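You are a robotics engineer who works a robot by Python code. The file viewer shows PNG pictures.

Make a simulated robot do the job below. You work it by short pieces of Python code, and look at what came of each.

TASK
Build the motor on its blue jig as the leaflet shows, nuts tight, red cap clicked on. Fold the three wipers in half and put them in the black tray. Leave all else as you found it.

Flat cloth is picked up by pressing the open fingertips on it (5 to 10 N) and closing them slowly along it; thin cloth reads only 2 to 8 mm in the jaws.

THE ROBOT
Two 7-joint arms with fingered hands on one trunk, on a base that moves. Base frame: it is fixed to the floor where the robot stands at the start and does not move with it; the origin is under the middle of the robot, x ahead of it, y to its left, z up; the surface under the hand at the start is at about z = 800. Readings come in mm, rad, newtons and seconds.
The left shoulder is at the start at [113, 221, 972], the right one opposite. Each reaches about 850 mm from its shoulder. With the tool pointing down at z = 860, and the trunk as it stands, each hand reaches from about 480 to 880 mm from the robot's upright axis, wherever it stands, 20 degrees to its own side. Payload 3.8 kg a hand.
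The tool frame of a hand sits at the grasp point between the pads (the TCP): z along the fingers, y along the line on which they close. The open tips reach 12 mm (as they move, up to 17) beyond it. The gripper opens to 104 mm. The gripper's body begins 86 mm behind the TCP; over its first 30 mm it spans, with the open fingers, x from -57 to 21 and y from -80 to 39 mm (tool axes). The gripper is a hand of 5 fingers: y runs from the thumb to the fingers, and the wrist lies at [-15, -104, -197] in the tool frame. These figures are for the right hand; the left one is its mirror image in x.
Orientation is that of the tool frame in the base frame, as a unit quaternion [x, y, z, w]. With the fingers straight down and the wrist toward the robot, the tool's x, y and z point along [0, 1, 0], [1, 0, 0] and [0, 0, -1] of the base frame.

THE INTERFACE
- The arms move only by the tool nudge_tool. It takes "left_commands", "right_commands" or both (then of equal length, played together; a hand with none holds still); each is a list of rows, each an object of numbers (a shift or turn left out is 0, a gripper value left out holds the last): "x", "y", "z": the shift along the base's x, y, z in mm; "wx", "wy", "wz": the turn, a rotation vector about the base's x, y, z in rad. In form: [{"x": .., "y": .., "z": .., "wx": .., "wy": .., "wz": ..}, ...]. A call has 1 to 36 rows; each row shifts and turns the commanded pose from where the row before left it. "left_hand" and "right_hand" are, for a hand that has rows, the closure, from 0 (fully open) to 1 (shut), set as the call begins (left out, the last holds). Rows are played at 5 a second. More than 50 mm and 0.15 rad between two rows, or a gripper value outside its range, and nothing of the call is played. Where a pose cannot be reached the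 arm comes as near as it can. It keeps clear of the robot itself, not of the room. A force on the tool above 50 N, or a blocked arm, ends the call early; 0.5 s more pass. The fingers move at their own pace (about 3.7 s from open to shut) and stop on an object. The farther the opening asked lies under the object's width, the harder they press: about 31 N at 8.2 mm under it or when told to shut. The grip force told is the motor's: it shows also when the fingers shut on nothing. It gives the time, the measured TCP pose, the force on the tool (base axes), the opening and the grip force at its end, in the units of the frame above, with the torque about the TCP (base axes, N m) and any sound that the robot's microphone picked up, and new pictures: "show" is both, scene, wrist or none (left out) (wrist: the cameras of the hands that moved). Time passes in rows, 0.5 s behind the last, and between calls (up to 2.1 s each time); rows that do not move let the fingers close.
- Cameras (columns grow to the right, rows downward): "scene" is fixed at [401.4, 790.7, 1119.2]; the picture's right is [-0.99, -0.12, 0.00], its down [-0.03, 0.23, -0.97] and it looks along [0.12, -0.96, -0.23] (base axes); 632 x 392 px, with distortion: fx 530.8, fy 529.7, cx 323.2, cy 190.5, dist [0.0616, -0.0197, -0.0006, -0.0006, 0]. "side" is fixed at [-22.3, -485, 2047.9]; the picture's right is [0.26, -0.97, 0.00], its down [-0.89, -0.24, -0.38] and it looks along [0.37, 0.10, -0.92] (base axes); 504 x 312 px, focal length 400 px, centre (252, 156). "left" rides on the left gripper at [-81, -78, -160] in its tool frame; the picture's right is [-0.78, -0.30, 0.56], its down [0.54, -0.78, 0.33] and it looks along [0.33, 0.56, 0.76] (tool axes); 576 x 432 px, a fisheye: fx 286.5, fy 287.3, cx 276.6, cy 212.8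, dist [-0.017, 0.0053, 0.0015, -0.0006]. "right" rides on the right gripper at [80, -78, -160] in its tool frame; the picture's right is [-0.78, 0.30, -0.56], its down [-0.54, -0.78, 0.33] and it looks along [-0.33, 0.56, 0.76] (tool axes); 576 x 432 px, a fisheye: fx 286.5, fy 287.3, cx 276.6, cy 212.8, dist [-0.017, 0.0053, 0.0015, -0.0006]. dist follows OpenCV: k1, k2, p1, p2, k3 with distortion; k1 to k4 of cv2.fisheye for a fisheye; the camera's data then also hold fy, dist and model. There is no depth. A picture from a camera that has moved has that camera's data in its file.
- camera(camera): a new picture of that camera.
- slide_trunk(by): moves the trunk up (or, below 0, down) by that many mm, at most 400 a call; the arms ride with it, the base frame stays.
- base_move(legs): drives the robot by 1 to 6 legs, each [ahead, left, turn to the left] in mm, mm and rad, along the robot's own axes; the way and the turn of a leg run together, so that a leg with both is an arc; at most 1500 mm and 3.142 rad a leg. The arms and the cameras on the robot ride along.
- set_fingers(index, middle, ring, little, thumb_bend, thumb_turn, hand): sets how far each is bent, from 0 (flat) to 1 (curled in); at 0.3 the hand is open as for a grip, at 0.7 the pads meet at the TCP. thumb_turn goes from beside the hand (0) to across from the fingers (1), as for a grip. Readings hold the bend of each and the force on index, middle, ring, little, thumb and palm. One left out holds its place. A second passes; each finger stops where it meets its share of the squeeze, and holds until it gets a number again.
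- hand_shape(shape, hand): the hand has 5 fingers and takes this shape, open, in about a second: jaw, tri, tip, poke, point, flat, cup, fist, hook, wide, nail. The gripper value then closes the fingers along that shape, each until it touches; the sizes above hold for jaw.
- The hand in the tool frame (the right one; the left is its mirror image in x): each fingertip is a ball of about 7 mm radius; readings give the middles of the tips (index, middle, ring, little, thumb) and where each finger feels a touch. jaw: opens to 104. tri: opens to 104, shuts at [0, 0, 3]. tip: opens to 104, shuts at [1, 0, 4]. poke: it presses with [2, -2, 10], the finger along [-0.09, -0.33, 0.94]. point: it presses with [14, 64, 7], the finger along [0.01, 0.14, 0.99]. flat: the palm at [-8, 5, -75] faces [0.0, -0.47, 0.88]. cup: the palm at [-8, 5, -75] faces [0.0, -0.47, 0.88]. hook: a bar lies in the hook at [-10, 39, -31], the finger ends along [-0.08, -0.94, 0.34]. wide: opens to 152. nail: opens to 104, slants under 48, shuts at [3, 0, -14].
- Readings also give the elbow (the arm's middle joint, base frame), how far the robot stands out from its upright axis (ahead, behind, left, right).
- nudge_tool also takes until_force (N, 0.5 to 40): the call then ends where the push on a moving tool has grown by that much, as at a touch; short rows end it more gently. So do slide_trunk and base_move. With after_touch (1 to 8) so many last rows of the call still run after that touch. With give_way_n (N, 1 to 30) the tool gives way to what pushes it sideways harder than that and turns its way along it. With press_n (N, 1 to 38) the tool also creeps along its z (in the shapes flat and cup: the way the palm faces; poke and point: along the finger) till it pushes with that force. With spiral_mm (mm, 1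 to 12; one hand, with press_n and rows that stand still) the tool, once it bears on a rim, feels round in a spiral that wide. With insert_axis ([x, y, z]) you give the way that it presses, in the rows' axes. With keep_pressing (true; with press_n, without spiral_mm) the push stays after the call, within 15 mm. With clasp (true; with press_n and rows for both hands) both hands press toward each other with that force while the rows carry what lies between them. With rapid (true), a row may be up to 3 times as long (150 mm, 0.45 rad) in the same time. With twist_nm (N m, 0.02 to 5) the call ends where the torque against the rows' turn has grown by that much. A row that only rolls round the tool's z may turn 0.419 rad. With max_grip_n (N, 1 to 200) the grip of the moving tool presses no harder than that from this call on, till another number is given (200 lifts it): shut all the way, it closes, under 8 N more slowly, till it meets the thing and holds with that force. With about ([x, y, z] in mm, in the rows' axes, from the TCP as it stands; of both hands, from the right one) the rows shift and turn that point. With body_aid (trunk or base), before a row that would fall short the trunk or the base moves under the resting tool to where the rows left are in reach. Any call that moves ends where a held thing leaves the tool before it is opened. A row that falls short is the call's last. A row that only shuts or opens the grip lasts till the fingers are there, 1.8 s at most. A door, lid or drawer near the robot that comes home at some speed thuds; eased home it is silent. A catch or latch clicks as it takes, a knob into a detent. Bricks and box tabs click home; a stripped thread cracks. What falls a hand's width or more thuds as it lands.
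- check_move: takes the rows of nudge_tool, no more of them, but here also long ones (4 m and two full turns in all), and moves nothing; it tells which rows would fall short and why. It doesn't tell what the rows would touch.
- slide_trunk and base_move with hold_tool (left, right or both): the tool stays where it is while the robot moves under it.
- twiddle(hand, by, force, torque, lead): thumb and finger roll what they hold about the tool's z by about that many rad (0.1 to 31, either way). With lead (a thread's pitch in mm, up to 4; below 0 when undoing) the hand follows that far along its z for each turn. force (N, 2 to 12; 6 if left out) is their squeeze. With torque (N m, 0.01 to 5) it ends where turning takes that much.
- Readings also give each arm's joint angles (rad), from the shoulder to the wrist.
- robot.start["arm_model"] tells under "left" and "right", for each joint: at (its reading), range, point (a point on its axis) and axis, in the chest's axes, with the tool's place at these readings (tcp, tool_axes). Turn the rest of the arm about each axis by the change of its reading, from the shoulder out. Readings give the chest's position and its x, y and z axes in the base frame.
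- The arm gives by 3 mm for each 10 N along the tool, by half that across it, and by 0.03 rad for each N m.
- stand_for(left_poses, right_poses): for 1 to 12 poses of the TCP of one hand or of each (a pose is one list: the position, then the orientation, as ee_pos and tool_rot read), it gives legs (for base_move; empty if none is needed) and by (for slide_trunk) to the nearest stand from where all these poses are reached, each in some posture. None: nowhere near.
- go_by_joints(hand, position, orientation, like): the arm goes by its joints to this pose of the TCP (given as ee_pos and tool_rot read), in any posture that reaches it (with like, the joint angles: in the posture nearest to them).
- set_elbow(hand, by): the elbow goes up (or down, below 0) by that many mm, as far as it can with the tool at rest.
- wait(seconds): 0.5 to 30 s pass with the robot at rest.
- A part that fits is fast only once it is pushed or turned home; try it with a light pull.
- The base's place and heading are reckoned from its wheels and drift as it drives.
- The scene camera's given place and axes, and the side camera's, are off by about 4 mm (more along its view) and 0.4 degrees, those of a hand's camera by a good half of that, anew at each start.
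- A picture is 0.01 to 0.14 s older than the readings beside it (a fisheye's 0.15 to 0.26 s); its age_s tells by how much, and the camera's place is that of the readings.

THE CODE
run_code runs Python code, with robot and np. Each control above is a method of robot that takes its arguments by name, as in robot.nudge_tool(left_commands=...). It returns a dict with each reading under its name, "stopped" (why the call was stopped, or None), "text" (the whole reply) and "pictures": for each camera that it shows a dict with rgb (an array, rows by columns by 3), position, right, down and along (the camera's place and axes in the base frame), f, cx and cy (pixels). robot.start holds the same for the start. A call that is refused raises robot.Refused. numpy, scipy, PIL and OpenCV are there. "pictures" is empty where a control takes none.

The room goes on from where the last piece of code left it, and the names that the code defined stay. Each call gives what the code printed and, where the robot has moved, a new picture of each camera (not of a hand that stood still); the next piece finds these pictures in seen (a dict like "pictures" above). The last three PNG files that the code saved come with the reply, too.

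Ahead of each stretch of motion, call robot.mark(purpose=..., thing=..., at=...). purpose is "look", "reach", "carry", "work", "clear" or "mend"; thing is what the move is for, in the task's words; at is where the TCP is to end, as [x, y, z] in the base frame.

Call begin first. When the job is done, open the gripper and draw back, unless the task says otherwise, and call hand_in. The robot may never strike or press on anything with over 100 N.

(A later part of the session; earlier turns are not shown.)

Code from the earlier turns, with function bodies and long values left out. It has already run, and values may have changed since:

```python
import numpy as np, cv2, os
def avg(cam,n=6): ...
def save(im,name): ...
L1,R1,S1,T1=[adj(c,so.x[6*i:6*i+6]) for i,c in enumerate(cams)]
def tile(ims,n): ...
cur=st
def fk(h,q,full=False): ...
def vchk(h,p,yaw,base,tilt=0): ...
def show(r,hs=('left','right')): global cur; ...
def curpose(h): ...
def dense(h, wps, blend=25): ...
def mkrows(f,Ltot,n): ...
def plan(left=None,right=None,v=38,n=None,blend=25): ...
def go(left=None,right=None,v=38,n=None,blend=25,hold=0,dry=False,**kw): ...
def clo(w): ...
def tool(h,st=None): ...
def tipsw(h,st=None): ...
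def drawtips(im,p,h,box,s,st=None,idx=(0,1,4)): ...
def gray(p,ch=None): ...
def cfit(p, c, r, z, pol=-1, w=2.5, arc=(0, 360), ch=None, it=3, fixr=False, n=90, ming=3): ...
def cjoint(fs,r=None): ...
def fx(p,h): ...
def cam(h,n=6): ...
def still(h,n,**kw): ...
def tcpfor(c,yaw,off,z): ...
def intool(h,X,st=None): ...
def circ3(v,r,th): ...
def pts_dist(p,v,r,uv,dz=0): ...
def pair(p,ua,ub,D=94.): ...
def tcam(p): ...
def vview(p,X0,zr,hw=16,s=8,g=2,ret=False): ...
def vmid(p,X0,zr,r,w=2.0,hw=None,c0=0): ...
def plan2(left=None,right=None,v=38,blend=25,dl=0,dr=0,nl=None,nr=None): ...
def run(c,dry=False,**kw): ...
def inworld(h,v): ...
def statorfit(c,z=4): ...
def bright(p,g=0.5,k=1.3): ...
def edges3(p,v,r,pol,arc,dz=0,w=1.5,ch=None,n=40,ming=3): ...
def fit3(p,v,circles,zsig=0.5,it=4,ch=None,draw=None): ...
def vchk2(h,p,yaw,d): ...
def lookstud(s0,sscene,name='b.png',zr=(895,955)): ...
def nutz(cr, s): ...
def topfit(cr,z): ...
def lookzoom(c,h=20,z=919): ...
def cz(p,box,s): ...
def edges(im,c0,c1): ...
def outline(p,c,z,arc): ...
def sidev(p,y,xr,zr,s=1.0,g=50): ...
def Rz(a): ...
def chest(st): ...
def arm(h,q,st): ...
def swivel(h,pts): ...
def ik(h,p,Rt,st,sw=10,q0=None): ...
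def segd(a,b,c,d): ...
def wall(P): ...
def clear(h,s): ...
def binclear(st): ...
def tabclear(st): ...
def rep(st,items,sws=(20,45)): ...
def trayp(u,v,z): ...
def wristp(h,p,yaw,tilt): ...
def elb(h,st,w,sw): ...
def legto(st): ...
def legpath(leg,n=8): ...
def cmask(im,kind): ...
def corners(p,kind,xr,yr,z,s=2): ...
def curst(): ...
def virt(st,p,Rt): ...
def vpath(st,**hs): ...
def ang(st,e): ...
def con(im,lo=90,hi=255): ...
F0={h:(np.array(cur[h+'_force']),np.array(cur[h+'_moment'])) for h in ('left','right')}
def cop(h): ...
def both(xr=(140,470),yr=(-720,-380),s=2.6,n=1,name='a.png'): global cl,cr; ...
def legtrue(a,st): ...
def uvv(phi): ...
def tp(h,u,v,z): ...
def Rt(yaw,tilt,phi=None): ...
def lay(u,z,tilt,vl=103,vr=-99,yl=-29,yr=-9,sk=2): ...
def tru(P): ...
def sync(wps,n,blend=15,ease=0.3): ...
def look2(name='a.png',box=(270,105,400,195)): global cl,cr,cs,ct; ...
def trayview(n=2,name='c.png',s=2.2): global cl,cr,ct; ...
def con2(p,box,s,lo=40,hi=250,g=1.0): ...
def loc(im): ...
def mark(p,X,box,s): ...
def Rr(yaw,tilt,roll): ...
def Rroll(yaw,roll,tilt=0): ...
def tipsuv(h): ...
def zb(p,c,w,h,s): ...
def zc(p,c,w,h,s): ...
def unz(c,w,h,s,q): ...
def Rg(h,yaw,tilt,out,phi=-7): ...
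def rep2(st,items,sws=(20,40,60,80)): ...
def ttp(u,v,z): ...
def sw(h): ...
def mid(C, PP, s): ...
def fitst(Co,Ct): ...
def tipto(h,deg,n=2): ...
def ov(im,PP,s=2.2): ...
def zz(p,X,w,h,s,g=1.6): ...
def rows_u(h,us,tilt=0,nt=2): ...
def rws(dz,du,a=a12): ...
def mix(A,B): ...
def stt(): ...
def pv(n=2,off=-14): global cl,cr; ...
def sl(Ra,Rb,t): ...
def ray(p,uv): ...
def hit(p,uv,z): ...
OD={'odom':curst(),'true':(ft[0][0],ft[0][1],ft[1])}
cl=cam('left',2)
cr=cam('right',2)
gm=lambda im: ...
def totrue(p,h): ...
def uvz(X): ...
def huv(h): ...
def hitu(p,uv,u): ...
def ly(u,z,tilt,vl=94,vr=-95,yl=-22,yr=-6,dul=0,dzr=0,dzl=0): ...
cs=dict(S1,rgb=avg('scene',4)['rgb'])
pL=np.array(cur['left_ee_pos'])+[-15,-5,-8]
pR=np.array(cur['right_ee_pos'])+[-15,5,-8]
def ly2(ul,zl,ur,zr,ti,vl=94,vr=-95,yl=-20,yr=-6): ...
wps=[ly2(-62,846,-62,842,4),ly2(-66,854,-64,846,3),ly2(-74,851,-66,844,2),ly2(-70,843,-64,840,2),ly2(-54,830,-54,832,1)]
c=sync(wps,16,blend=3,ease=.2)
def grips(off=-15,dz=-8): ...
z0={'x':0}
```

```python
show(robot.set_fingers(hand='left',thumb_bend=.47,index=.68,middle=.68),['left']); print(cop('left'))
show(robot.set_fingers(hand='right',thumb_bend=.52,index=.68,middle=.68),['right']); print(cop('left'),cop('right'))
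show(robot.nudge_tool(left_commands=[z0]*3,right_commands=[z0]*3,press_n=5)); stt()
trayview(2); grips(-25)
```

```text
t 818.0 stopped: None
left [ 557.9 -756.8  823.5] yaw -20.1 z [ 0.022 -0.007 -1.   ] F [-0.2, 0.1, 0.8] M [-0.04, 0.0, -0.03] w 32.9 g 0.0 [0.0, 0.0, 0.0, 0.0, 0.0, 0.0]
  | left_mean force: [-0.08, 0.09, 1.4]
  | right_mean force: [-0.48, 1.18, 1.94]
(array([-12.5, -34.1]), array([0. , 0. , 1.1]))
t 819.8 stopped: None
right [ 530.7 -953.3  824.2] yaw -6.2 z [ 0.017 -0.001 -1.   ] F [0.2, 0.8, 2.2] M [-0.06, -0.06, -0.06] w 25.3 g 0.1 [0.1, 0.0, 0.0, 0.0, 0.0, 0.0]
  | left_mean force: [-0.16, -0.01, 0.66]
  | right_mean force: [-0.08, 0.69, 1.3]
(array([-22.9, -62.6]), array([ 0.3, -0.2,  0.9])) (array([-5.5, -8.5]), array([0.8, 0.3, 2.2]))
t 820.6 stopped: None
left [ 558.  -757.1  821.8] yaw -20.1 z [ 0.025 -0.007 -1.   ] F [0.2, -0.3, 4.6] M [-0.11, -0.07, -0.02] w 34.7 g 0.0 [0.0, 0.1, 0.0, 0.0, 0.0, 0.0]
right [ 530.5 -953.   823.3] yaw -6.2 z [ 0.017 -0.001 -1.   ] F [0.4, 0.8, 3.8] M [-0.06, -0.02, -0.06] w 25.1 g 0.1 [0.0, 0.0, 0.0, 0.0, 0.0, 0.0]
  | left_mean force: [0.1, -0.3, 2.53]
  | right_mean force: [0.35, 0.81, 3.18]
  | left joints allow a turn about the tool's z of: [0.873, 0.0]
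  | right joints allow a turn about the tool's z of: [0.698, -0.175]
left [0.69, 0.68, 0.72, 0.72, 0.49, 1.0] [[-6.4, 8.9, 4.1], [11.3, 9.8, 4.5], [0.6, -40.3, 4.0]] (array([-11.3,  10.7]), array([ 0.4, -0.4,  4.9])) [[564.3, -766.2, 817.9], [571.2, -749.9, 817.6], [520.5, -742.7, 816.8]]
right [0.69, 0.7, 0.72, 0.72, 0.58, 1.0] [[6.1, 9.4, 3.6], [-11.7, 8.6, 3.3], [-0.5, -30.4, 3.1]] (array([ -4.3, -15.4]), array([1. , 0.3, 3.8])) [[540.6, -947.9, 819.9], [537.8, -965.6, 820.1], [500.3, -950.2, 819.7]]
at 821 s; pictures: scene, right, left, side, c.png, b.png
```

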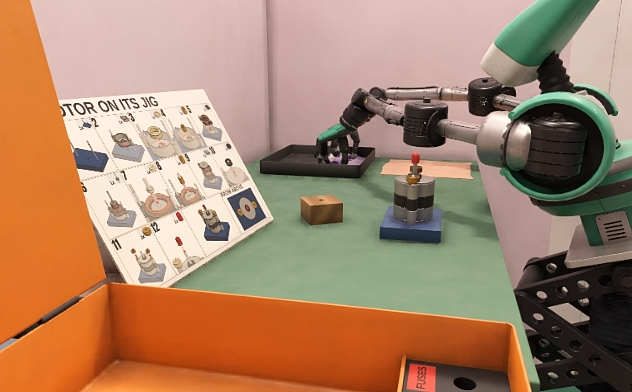

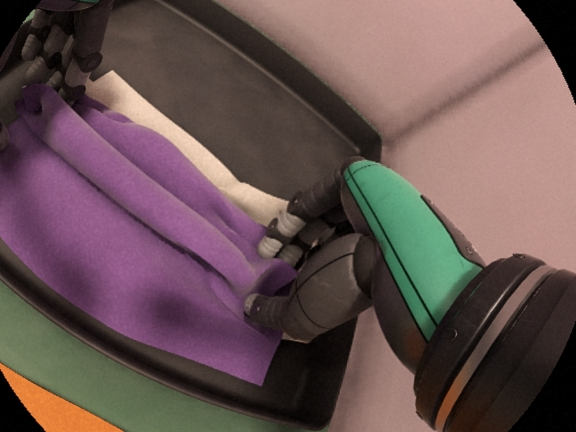

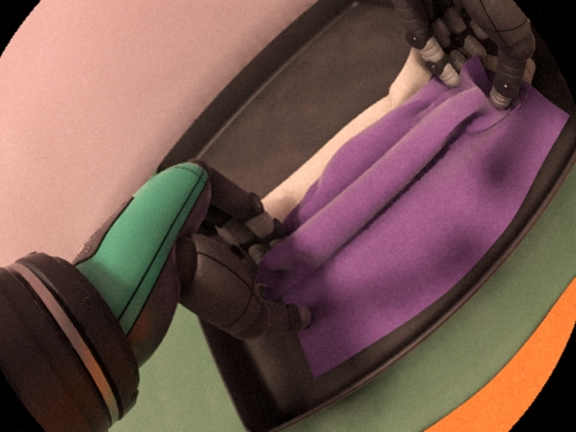

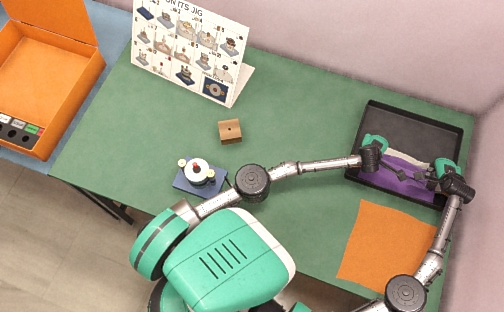

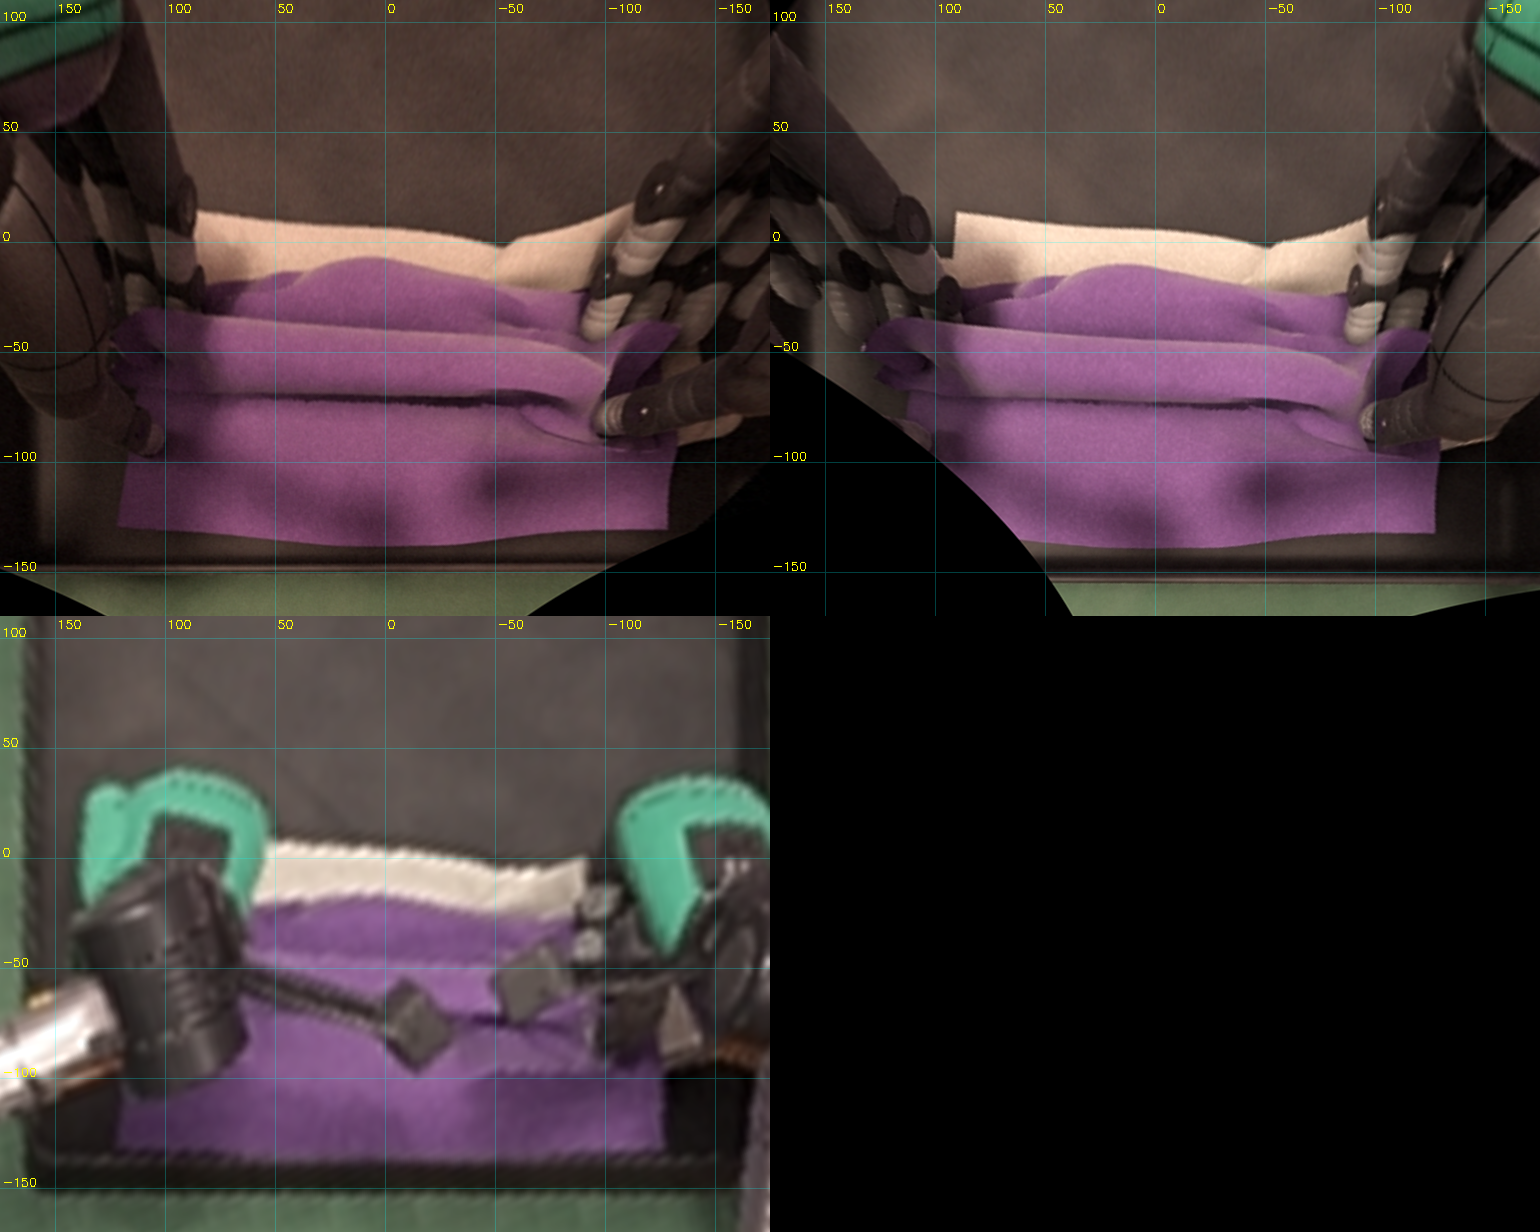

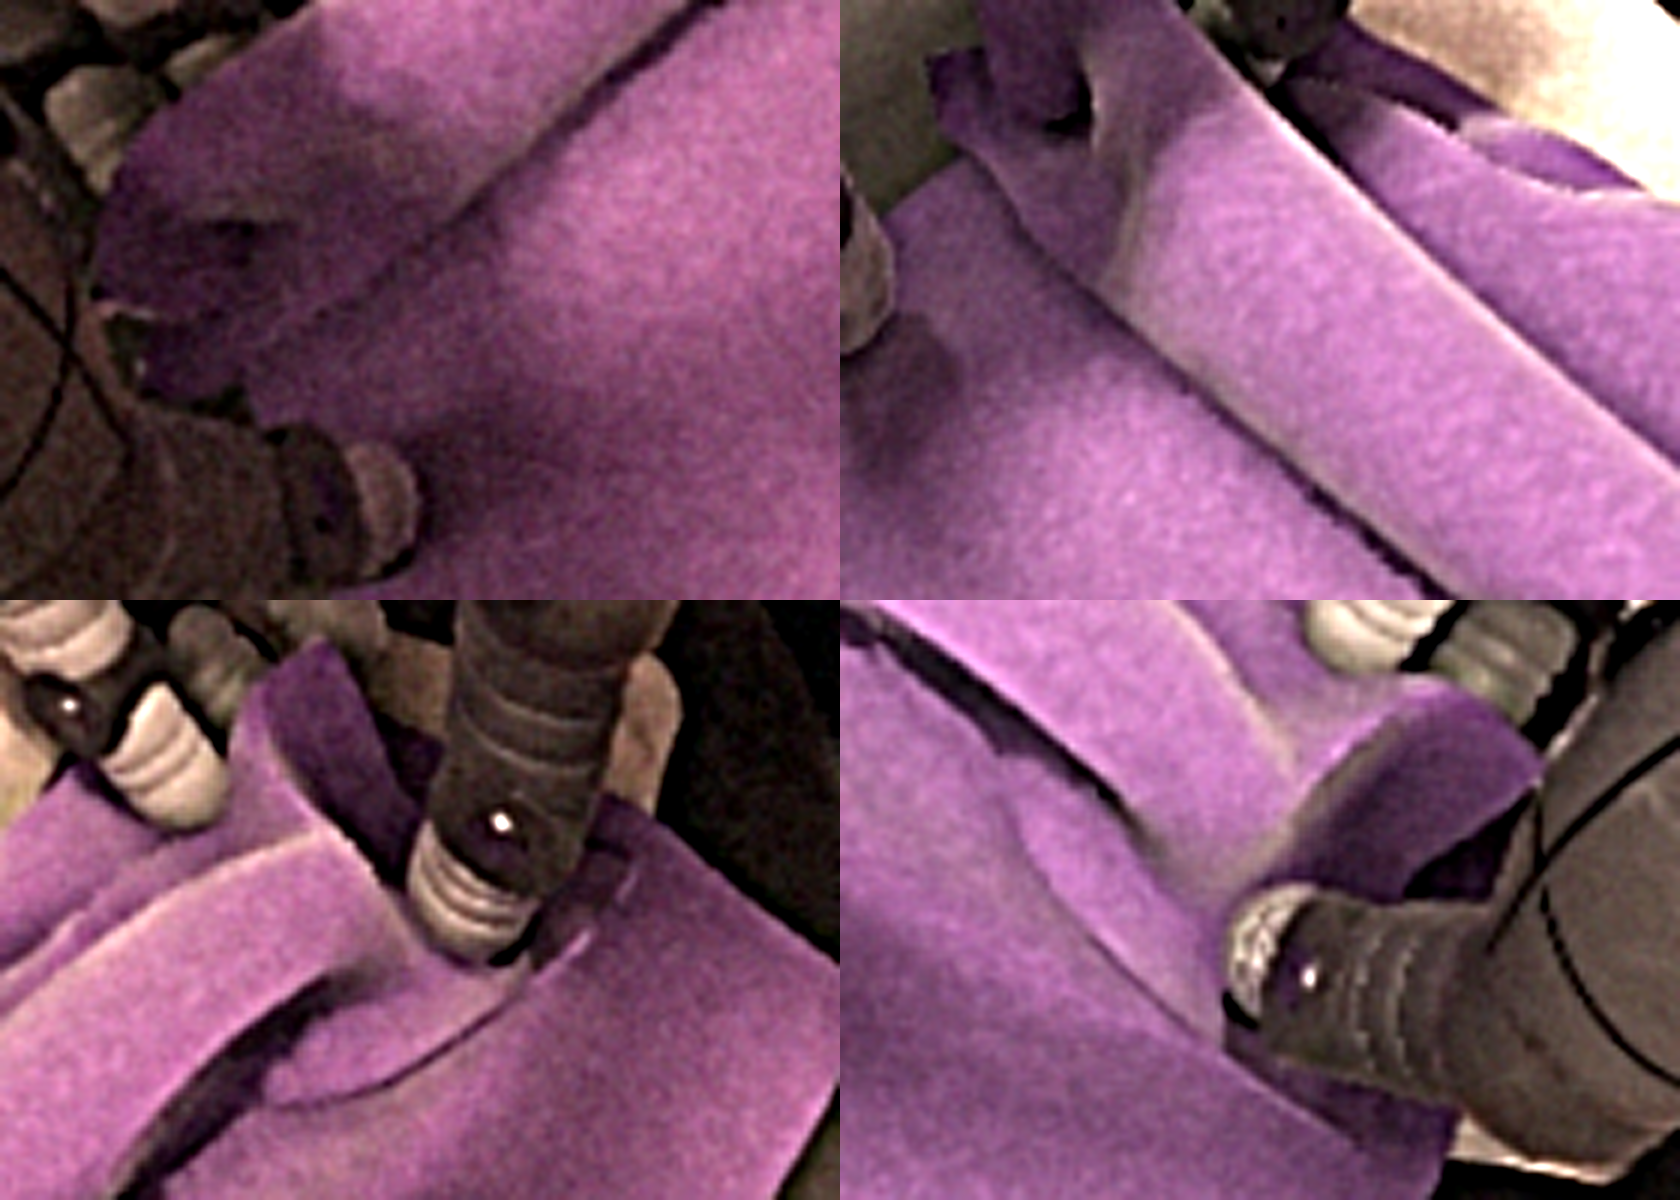

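```python
robot.mark(purpose='work',thing='purple wiper',at=[530,-953,822])
rows=tipto('right',1.5,2)+[z0]*2
print(robot.check_move(right_commands=rows)['text'][:200])
show(robot.nudge_tool(right_commands=rows,press_n=7),['right']); print(cop('right'))
show(robot.set_fingers(hand='right',index=.66,middle=.66,thumb_bend=.42),['right']); print(cop('right'))
show(robot.nudge_tool(right_commands=[z0]*2,press_n=7),['right']); stt()
trayview(2); grips(-25)
```

```text
every row is in reach
right fingertips at the last pose, as now bent (base frame): [[540.0, -949.0, 818.0], [538.0, -965.0, 819.0], [531.0, -981.0, 825.0], [532.0, -994.0, 836.0], [501.0, -951.0, 819.
t 821.6 stopped: None
right [ 530.4 -953.1  822.4] yaw -6.1 z [-0.01   0.002 -1.   ] F [0.6, 1.1, 5.9] M [-0.05, 0.03, -0.05] w 25.0 g 0.1 [0.1, 0.1, 0.0, 0.0, 0.1, 0.0]
  | left_mean force: [0.21, -0.59, 4.21]
  | right_mean force: [0.86, 1.02, 5.79]
  | right joints allow a turn about the tool's z of: [0.698, 0.0]
(array([ -2. , -18.5]), array([1.2, 0.6, 5.9]))
t 822.5 stopped: None
right [ 530.7 -953.   822.3] yaw -6.2 z [-0.01   0.002 -1.   ] F [1.5, 1.3, 5.6] M [-0.07, 0.03, -0.07] w 29.8 g 0.0 [0.0, 0.1, 0.1, 0.0, 0.0, 0.0]
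  | left_mean force: [0.22, -0.71, 4.12]
  | right_mean force: [1.21, 1.33, 5.67]
(array([ -5.7, -19.1]), array([2.1, 0.8, 5.6]))
t 823.2 stopped: None
right [ 530.9 -952.9  822.1] yaw -6.2 z [-0.008  0.    -1.   ] F [1.6, 1.2, 6.9] M [-0.06, 0.04, -0.07] w 30.2 g 0.1 [0.0, 0.0, 0.1, 0.0, 0.0, 0.0]
  | left_mean force: [0.16, -0.65, 3.72]
  | right_mean force: [1.25, 1.32, 6.21]
  | right joints allow a turn about the tool's z of: [0.698, 0.0]
left [0.69, 0.68, 0.72, 0.72, 0.49, 1.0] [[-6.4, 8.9, 4.1], [11.3, 9.8, 4.5], [0.6, -40.3, 4.0]] (array([-13.9,  20.3]), array([ 0.2, -0.8,  3.5])) [[564.1, -766.0, 818.0], [571.0, -749.7, 817.6], [520.3, -742.5, 816.9]]
right [0.67, 0.7, 0.72, 0.72, 0.58, 1.0] [[5.5, 11.2, 3.7], [-10.3, 10.1, 1.8], [-0.7, -33.1, 3.0]] (array([ -3.3, -17.1]), array([2.2, 0.7, 6.9])) [[542.6, -948.6, 818.3], [539.8, -964.2, 820.2], [497.9, -950.0, 819.4]]
at 823 s; pictures: scene, right, side, c.png, b.png
```

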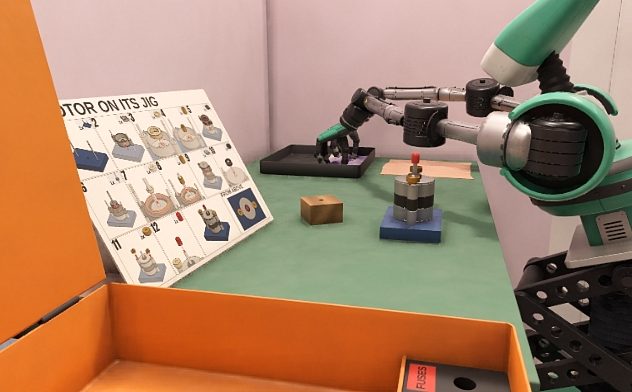

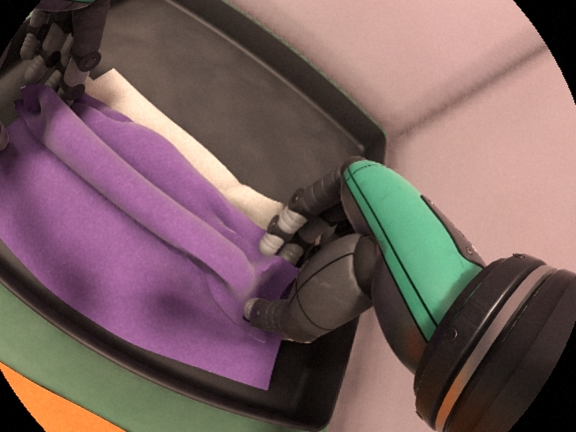

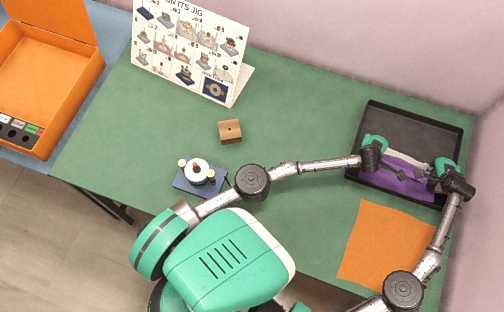

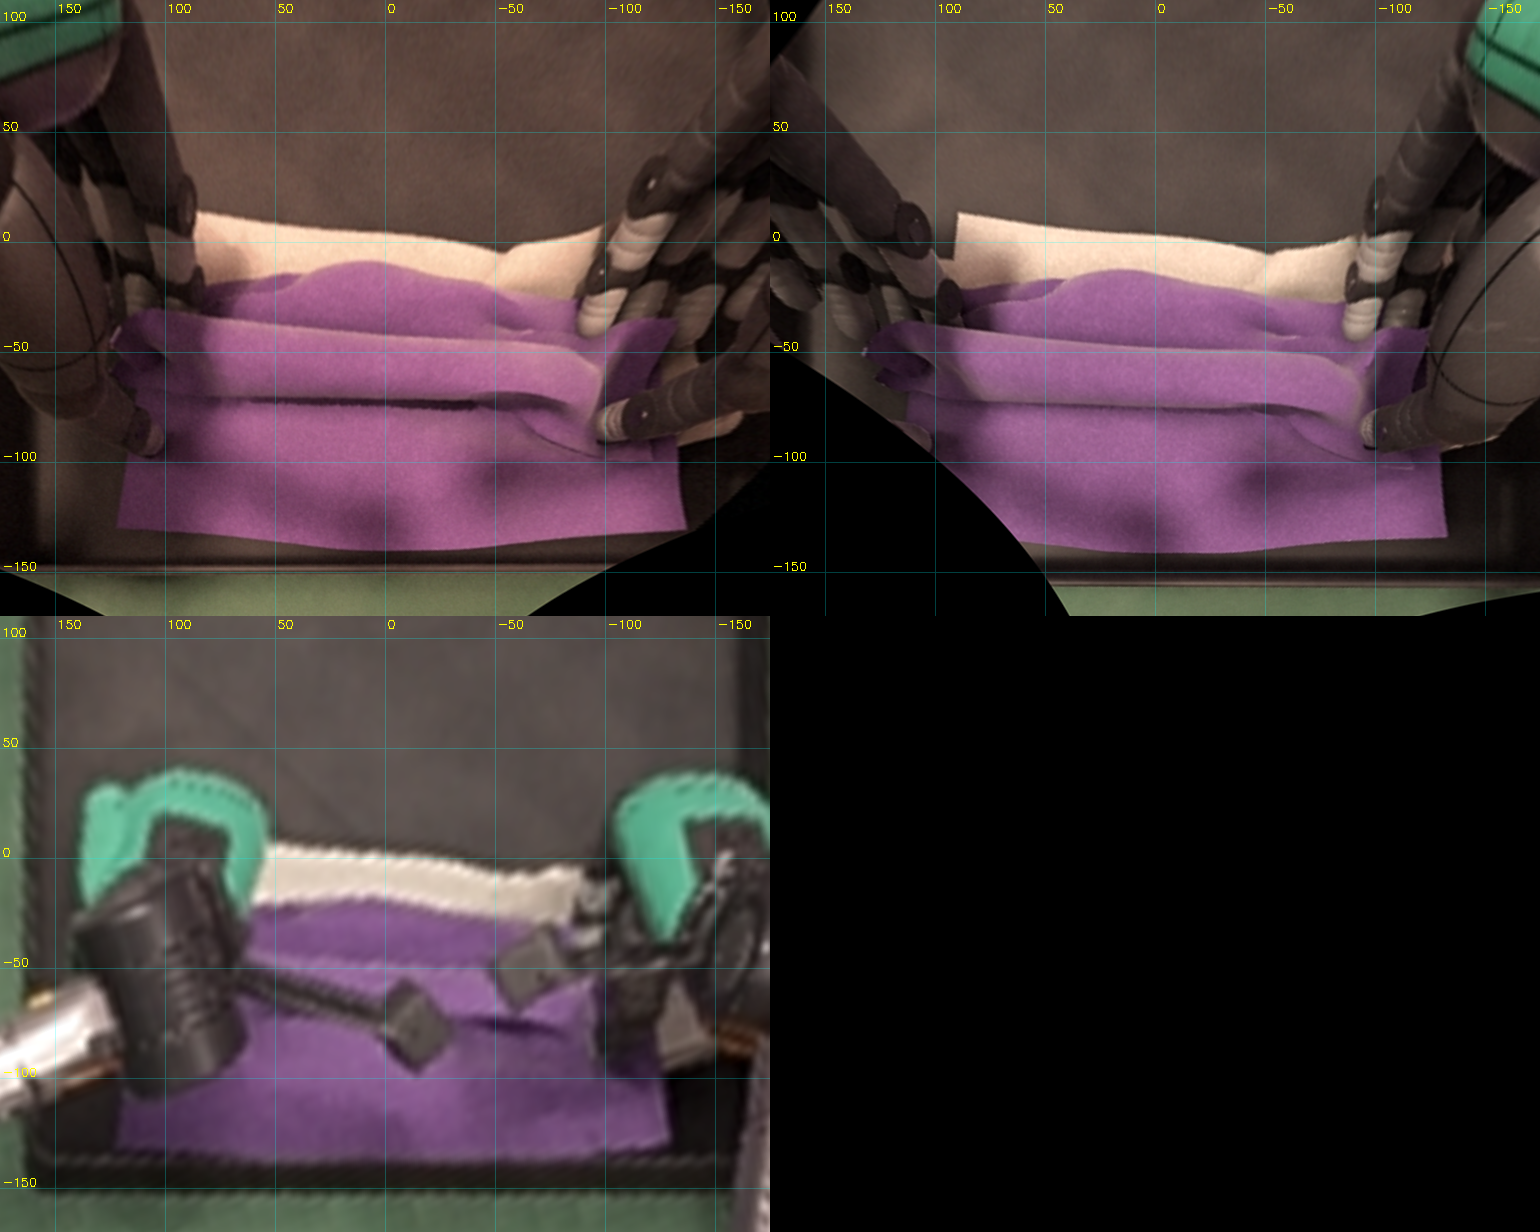

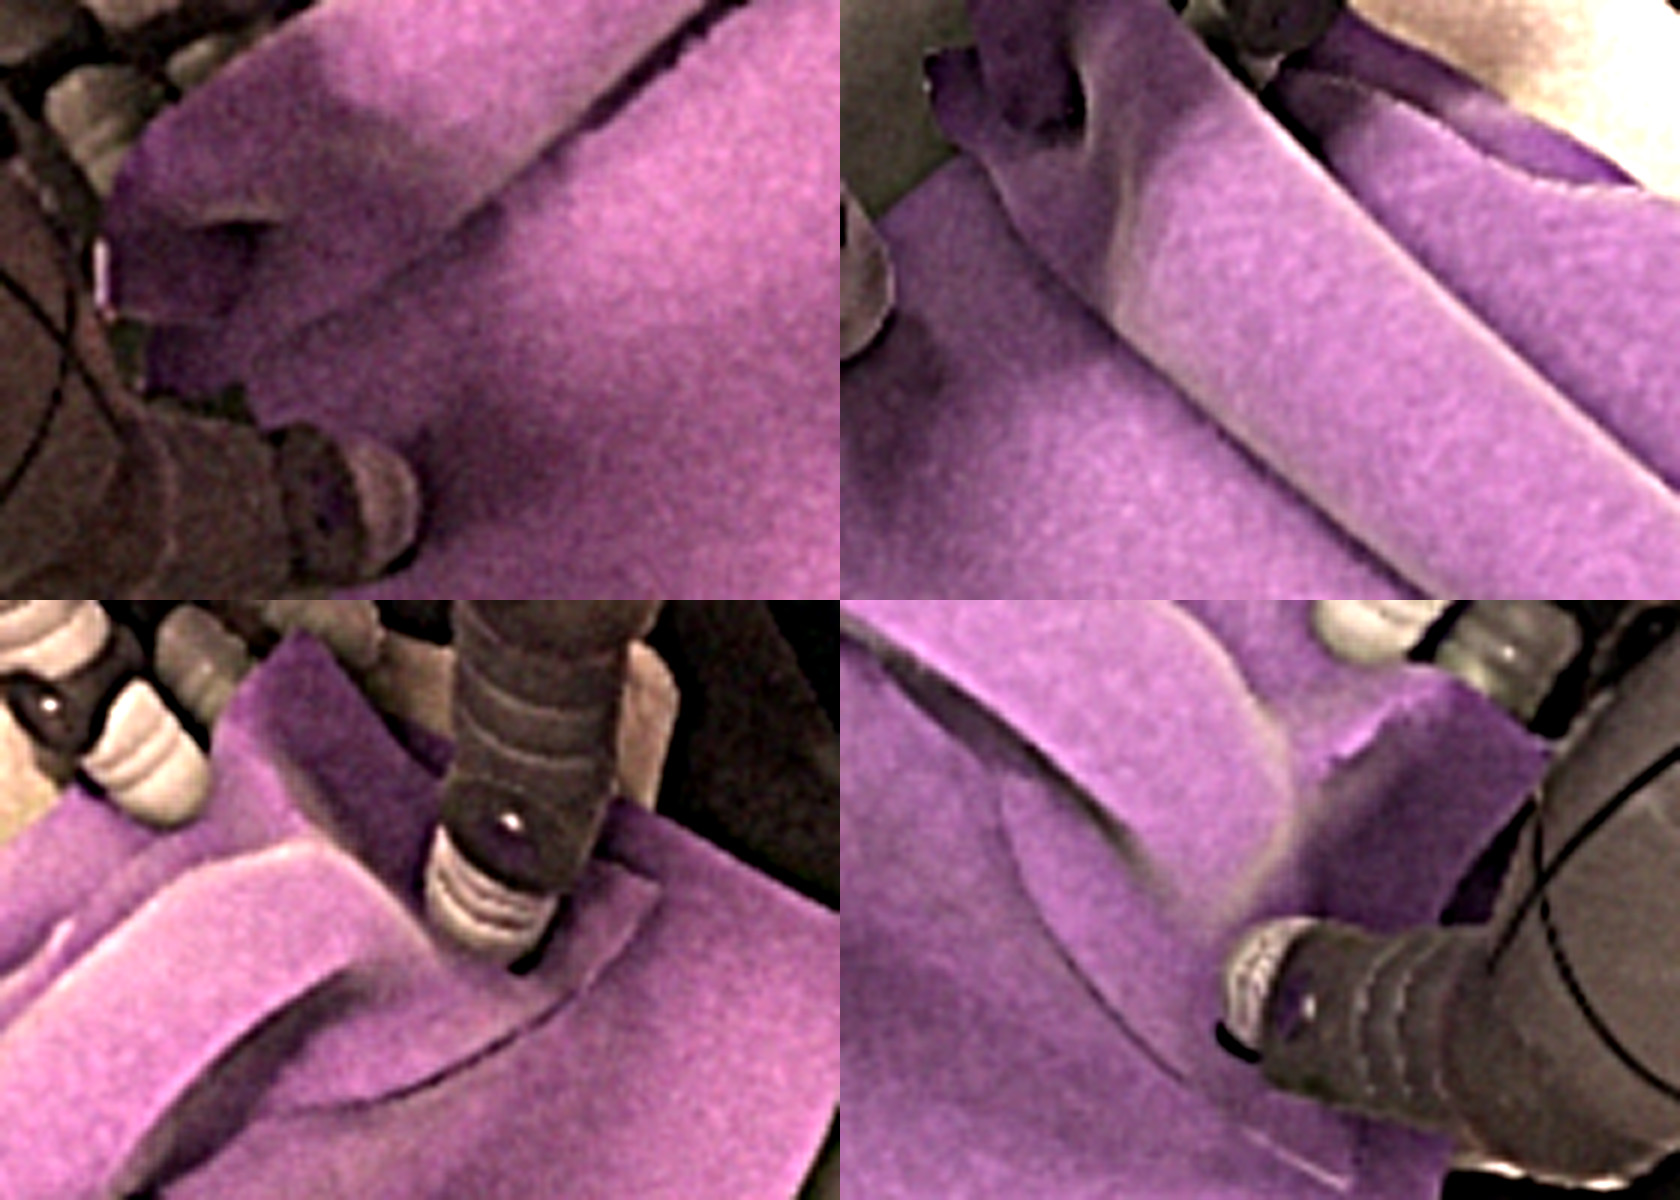

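```python
robot.mark(purpose='mend',thing='purple wiper',at=[541,-855,828])
show(robot.set_fingers(hand='right',thumb_bend=.57),['right'])
c=sync([ly2(-55,826,-58,827,1,vl=94,vr=-97)],3)
run(c); print(huv('left'),huv('right'))
trayview(2); grips(-20)
```

```text
t 824.1 stopped: None
right [ 529.7 -953.2  822.1] yaw -6.2 z [-0.01   0.002 -1.   ] F [-1.2, 1.1, 6.8] M [-0.04, 0.03, -0.03] w 25.6 g 0.2 [0.0, 0.1, 0.0, 0.1, 0.0, 0.0]
  | left_mean force: [0.25, -0.6, 3.55]
  | right_mean force: [-0.33, 1.15, 7.01]
t 825.3 stopped: None
left [ 558.1 -757.   823.8] yaw -20.1 z [ 0.017 -0.    -1.   ] F [-0.1, 0.3, 0.2] M [-0.08, -0.02, -0.04] w 35.0 g 0.0 [0.0, 0.0, 0.0, 0.0, 0.1, 0.0]
right [ 527.1 -955.2  825. ] yaw -6.0 z [ 0.015 -0.005 -1.   ] F [-0.3, 0.6, 0.4] M [-0.06, -0.05, -0.05] w 24.1 g 0.0 [0.0, 0.0, 0.0, 0.0, 0.1, 0.0]
  | left joints allow a turn about the tool's z of: [0.873, 0.0]
  | right joints allow a turn about the tool's z of: [0.698, -0.175]
[-54.5  94.1 823.8] [-57.1 -97.1 823. ]
at 825 s; pictures: scene, right, side, c.png, b.png
```

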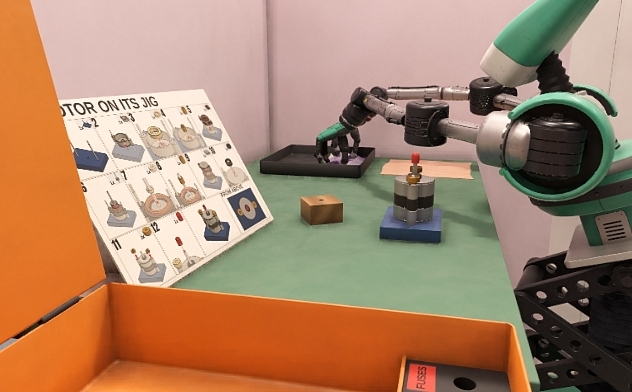

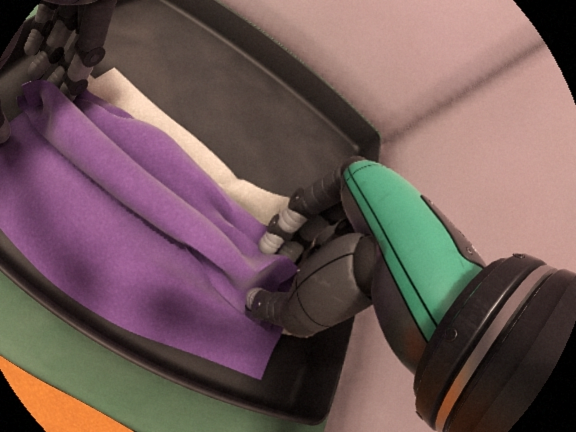

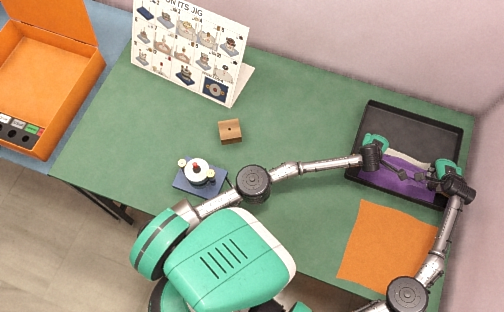

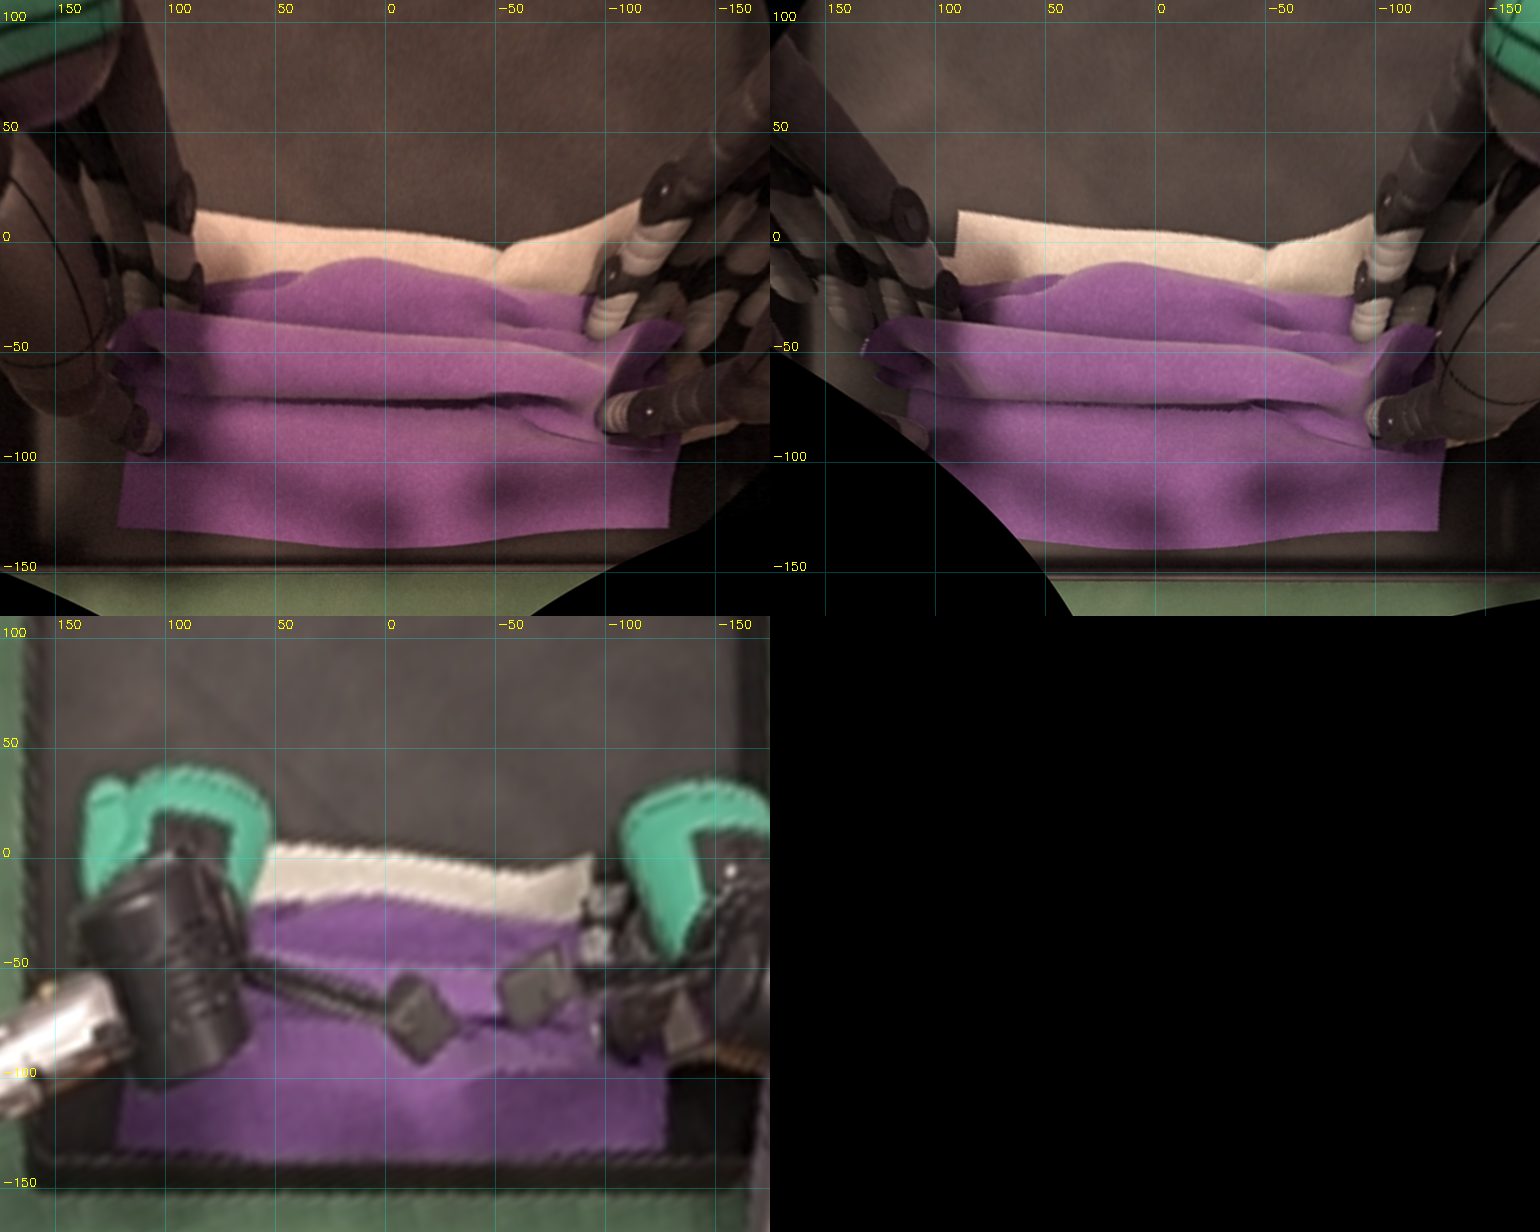

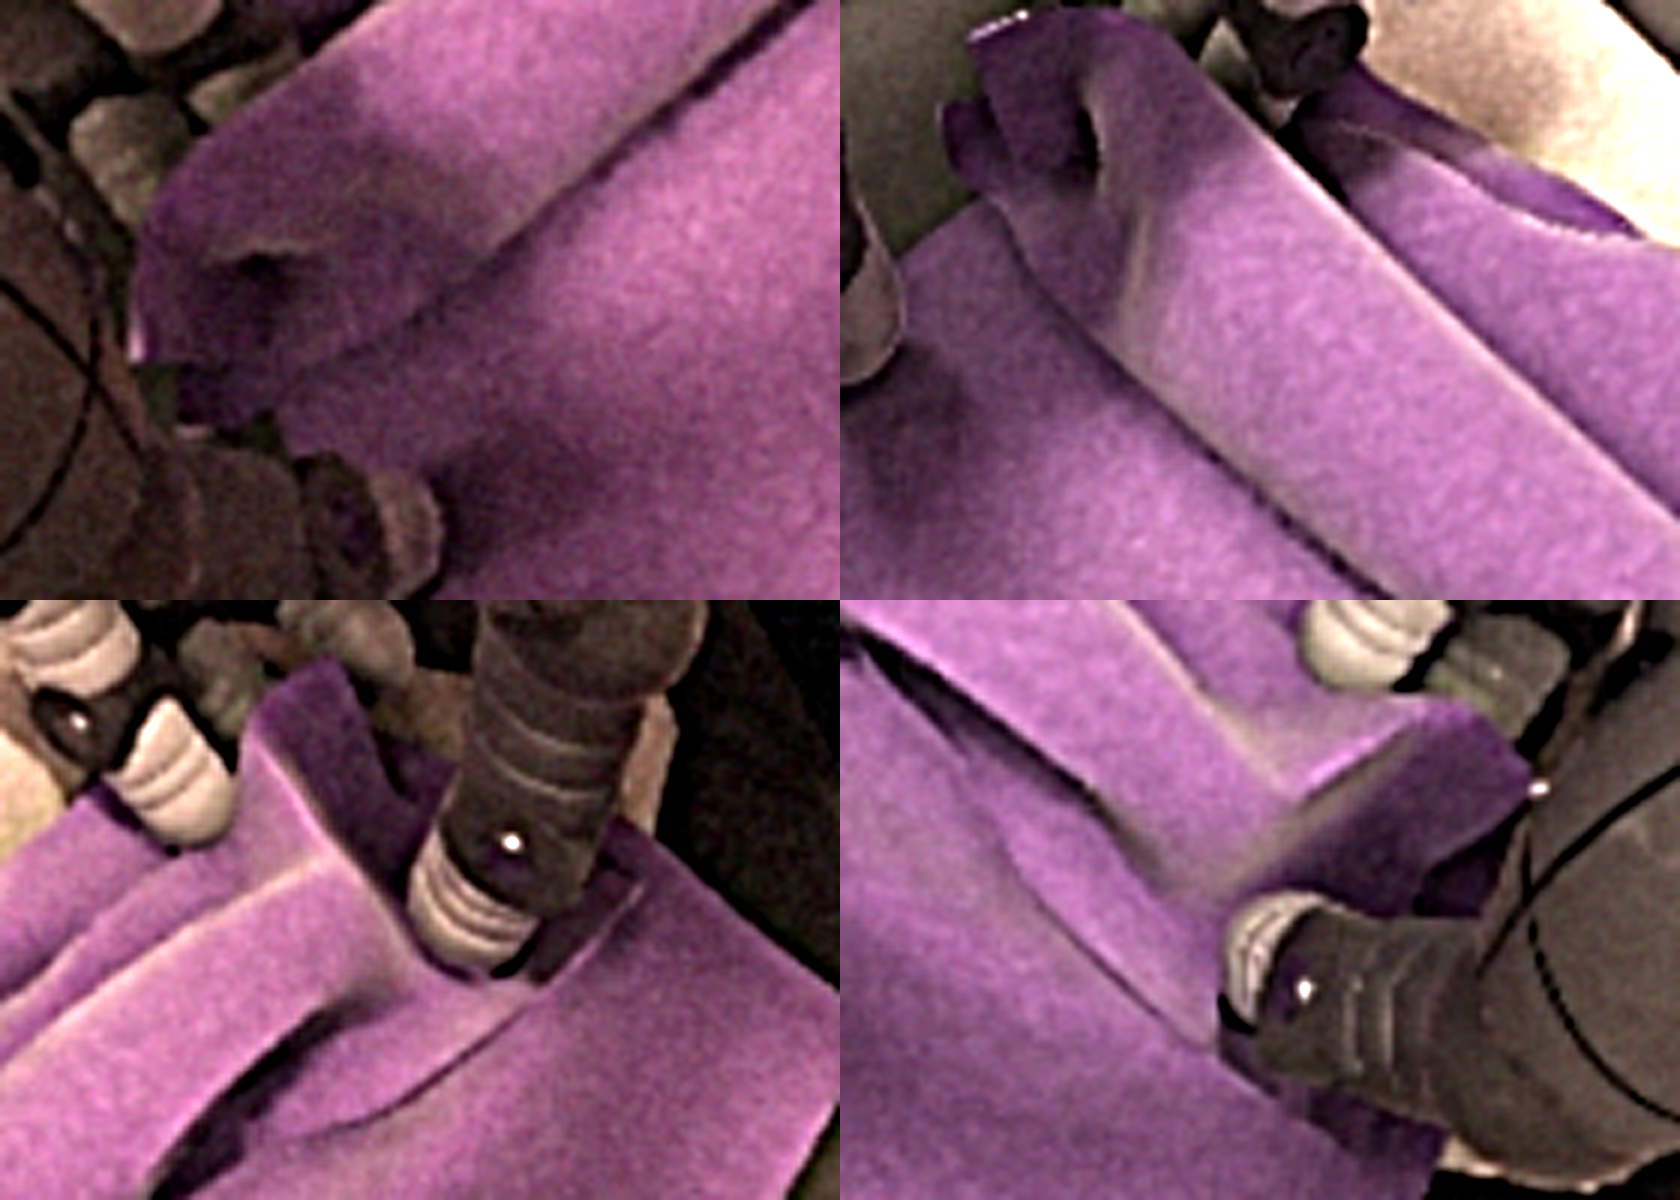

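```python
show(robot.nudge_tool(left_commands=[dict(z=3.5)],right_commands=[dict(z=4,x=-3,y=-1)]))
show(robot.set_fingers(hand='left',index=.72,middle=.72,thumb_bend=.745),['left'])
show(robot.set_fingers(hand='right',index=.72,middle=.72,thumb_bend=.745),['right'])
show(robot.wait(seconds=1.2)); stt()
trayview(2); grips(-10)
```

```text
t 826.0 stopped: stopped in row 1 (left hand): the held thing left the tool; the commanded pose is now the measured one
left [ 558.4 -757.3  826.5] yaw -20.1 z [ 0.014  0.    -1.   ] F [0.0, 0.2, -0.2] M [-0.06, -0.01, -0.02] w 35.3 g 0.0 [0.1, 0.0, 0.0, 0.0, 0.0, 0.0]
right [ 524.3 -956.9  828.5] yaw -6.0 z [ 0.015 -0.005 -1.   ] F [-0.2, 0.4, 0.2] M [-0.06, -0.02, -0.05] w 24.1 g 0.0 [0.1, 0.0, 0.0, 0.0, 0.1, 0.0]
  | left joints allow a turn about the tool's z of: [0.873, 0.0]
  | right joints allow a turn about the tool's z of: [0.873, -0.175]
  | stopped in row 1 (left hand): the held thing left the tool; the commanded pose is now the measured one
t 827.3 stopped: None
left [ 558.2 -757.3  826.4] yaw -20.1 z [ 0.014  0.    -1.   ] F [0.0, 0.2, 0.1] M [-0.05, -0.01, -0.02] w 0.6 g 0.0 [0.0, 0.0, 0.0, 0.1, 0.1, 0.0]
  | left_mean force: [0.06, 0.09, -0.18]
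  | right_mean force: [-0.22, 0.27, 0.27]
t 829.4 stopped: None
right [ 524.7 -956.4  829.3] yaw -6.0 z [ 0.015 -0.005 -1.   ] F [-0.4, 0.3, -0.1] M [-0.05, -0.07, -0.04] w 0.2 g 0.0 [0.0, 0.1, 0.1, 0.0, 0.0, 0.0]
  | left_mean force: [-0.12, 0.12, 0.13]
  | right_mean force: [-0.23, 0.24, 0.29]
t 830.7 stopped: None
left [ 558.2 -757.3  826.3] yaw -20.1 z [ 0.014  0.    -1.   ] F [-0.1, 0.3, 0.0] M [-0.07, -0.03, -0.02] w 0.0 g 0.1 [0.0, 0.0, 0.0, 0.0, 0.0, 0.0]
right [ 524.9 -955.9  829.4] yaw -6.0 z [ 0.015 -0.005 -1.   ] F [-0.3, 0.3, -0.2] M [-0.04, -0.05, -0.04] w 0.2 g 0.1 [0.1, 0.1, 0.0, 0.0, 0.0, 0.0]
  | left_mean force: [-0.14, 0.16, 0.15]
  | right_mean force: [-0.27, 0.36, -0.13]
left [0.71, 0.72, 0.72, 0.72, 0.69, 1.0] [[-5.4, 5.2, 3.3], [10.6, 3.4, 1.3], [-2.7, -8.5, 2.7]] (array([-105.4,    3.1]), array([0.1, 0.2, 0.3])) [[561.3, -764.2, 823.0], [565.1, -748.5, 825.1], [549.3, -756.9, 823.5]]
right [0.71, 0.72, 0.72, 0.72, 0.69, 1.0] [[6.7, 4.6, 3.3], [-11.8, 4.3, 1.6], [2.8, -8.7, 3.3]] (array([-34. , 154.4]), array([ 0.3, -0.2, -0.2])) [[530.2, -949.7, 826.1], [528.0, -968.1, 827.9], [516.6, -952.2, 826.0]]
at 831 s; pictures: scene, right, left, side, c.png, b.png
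```

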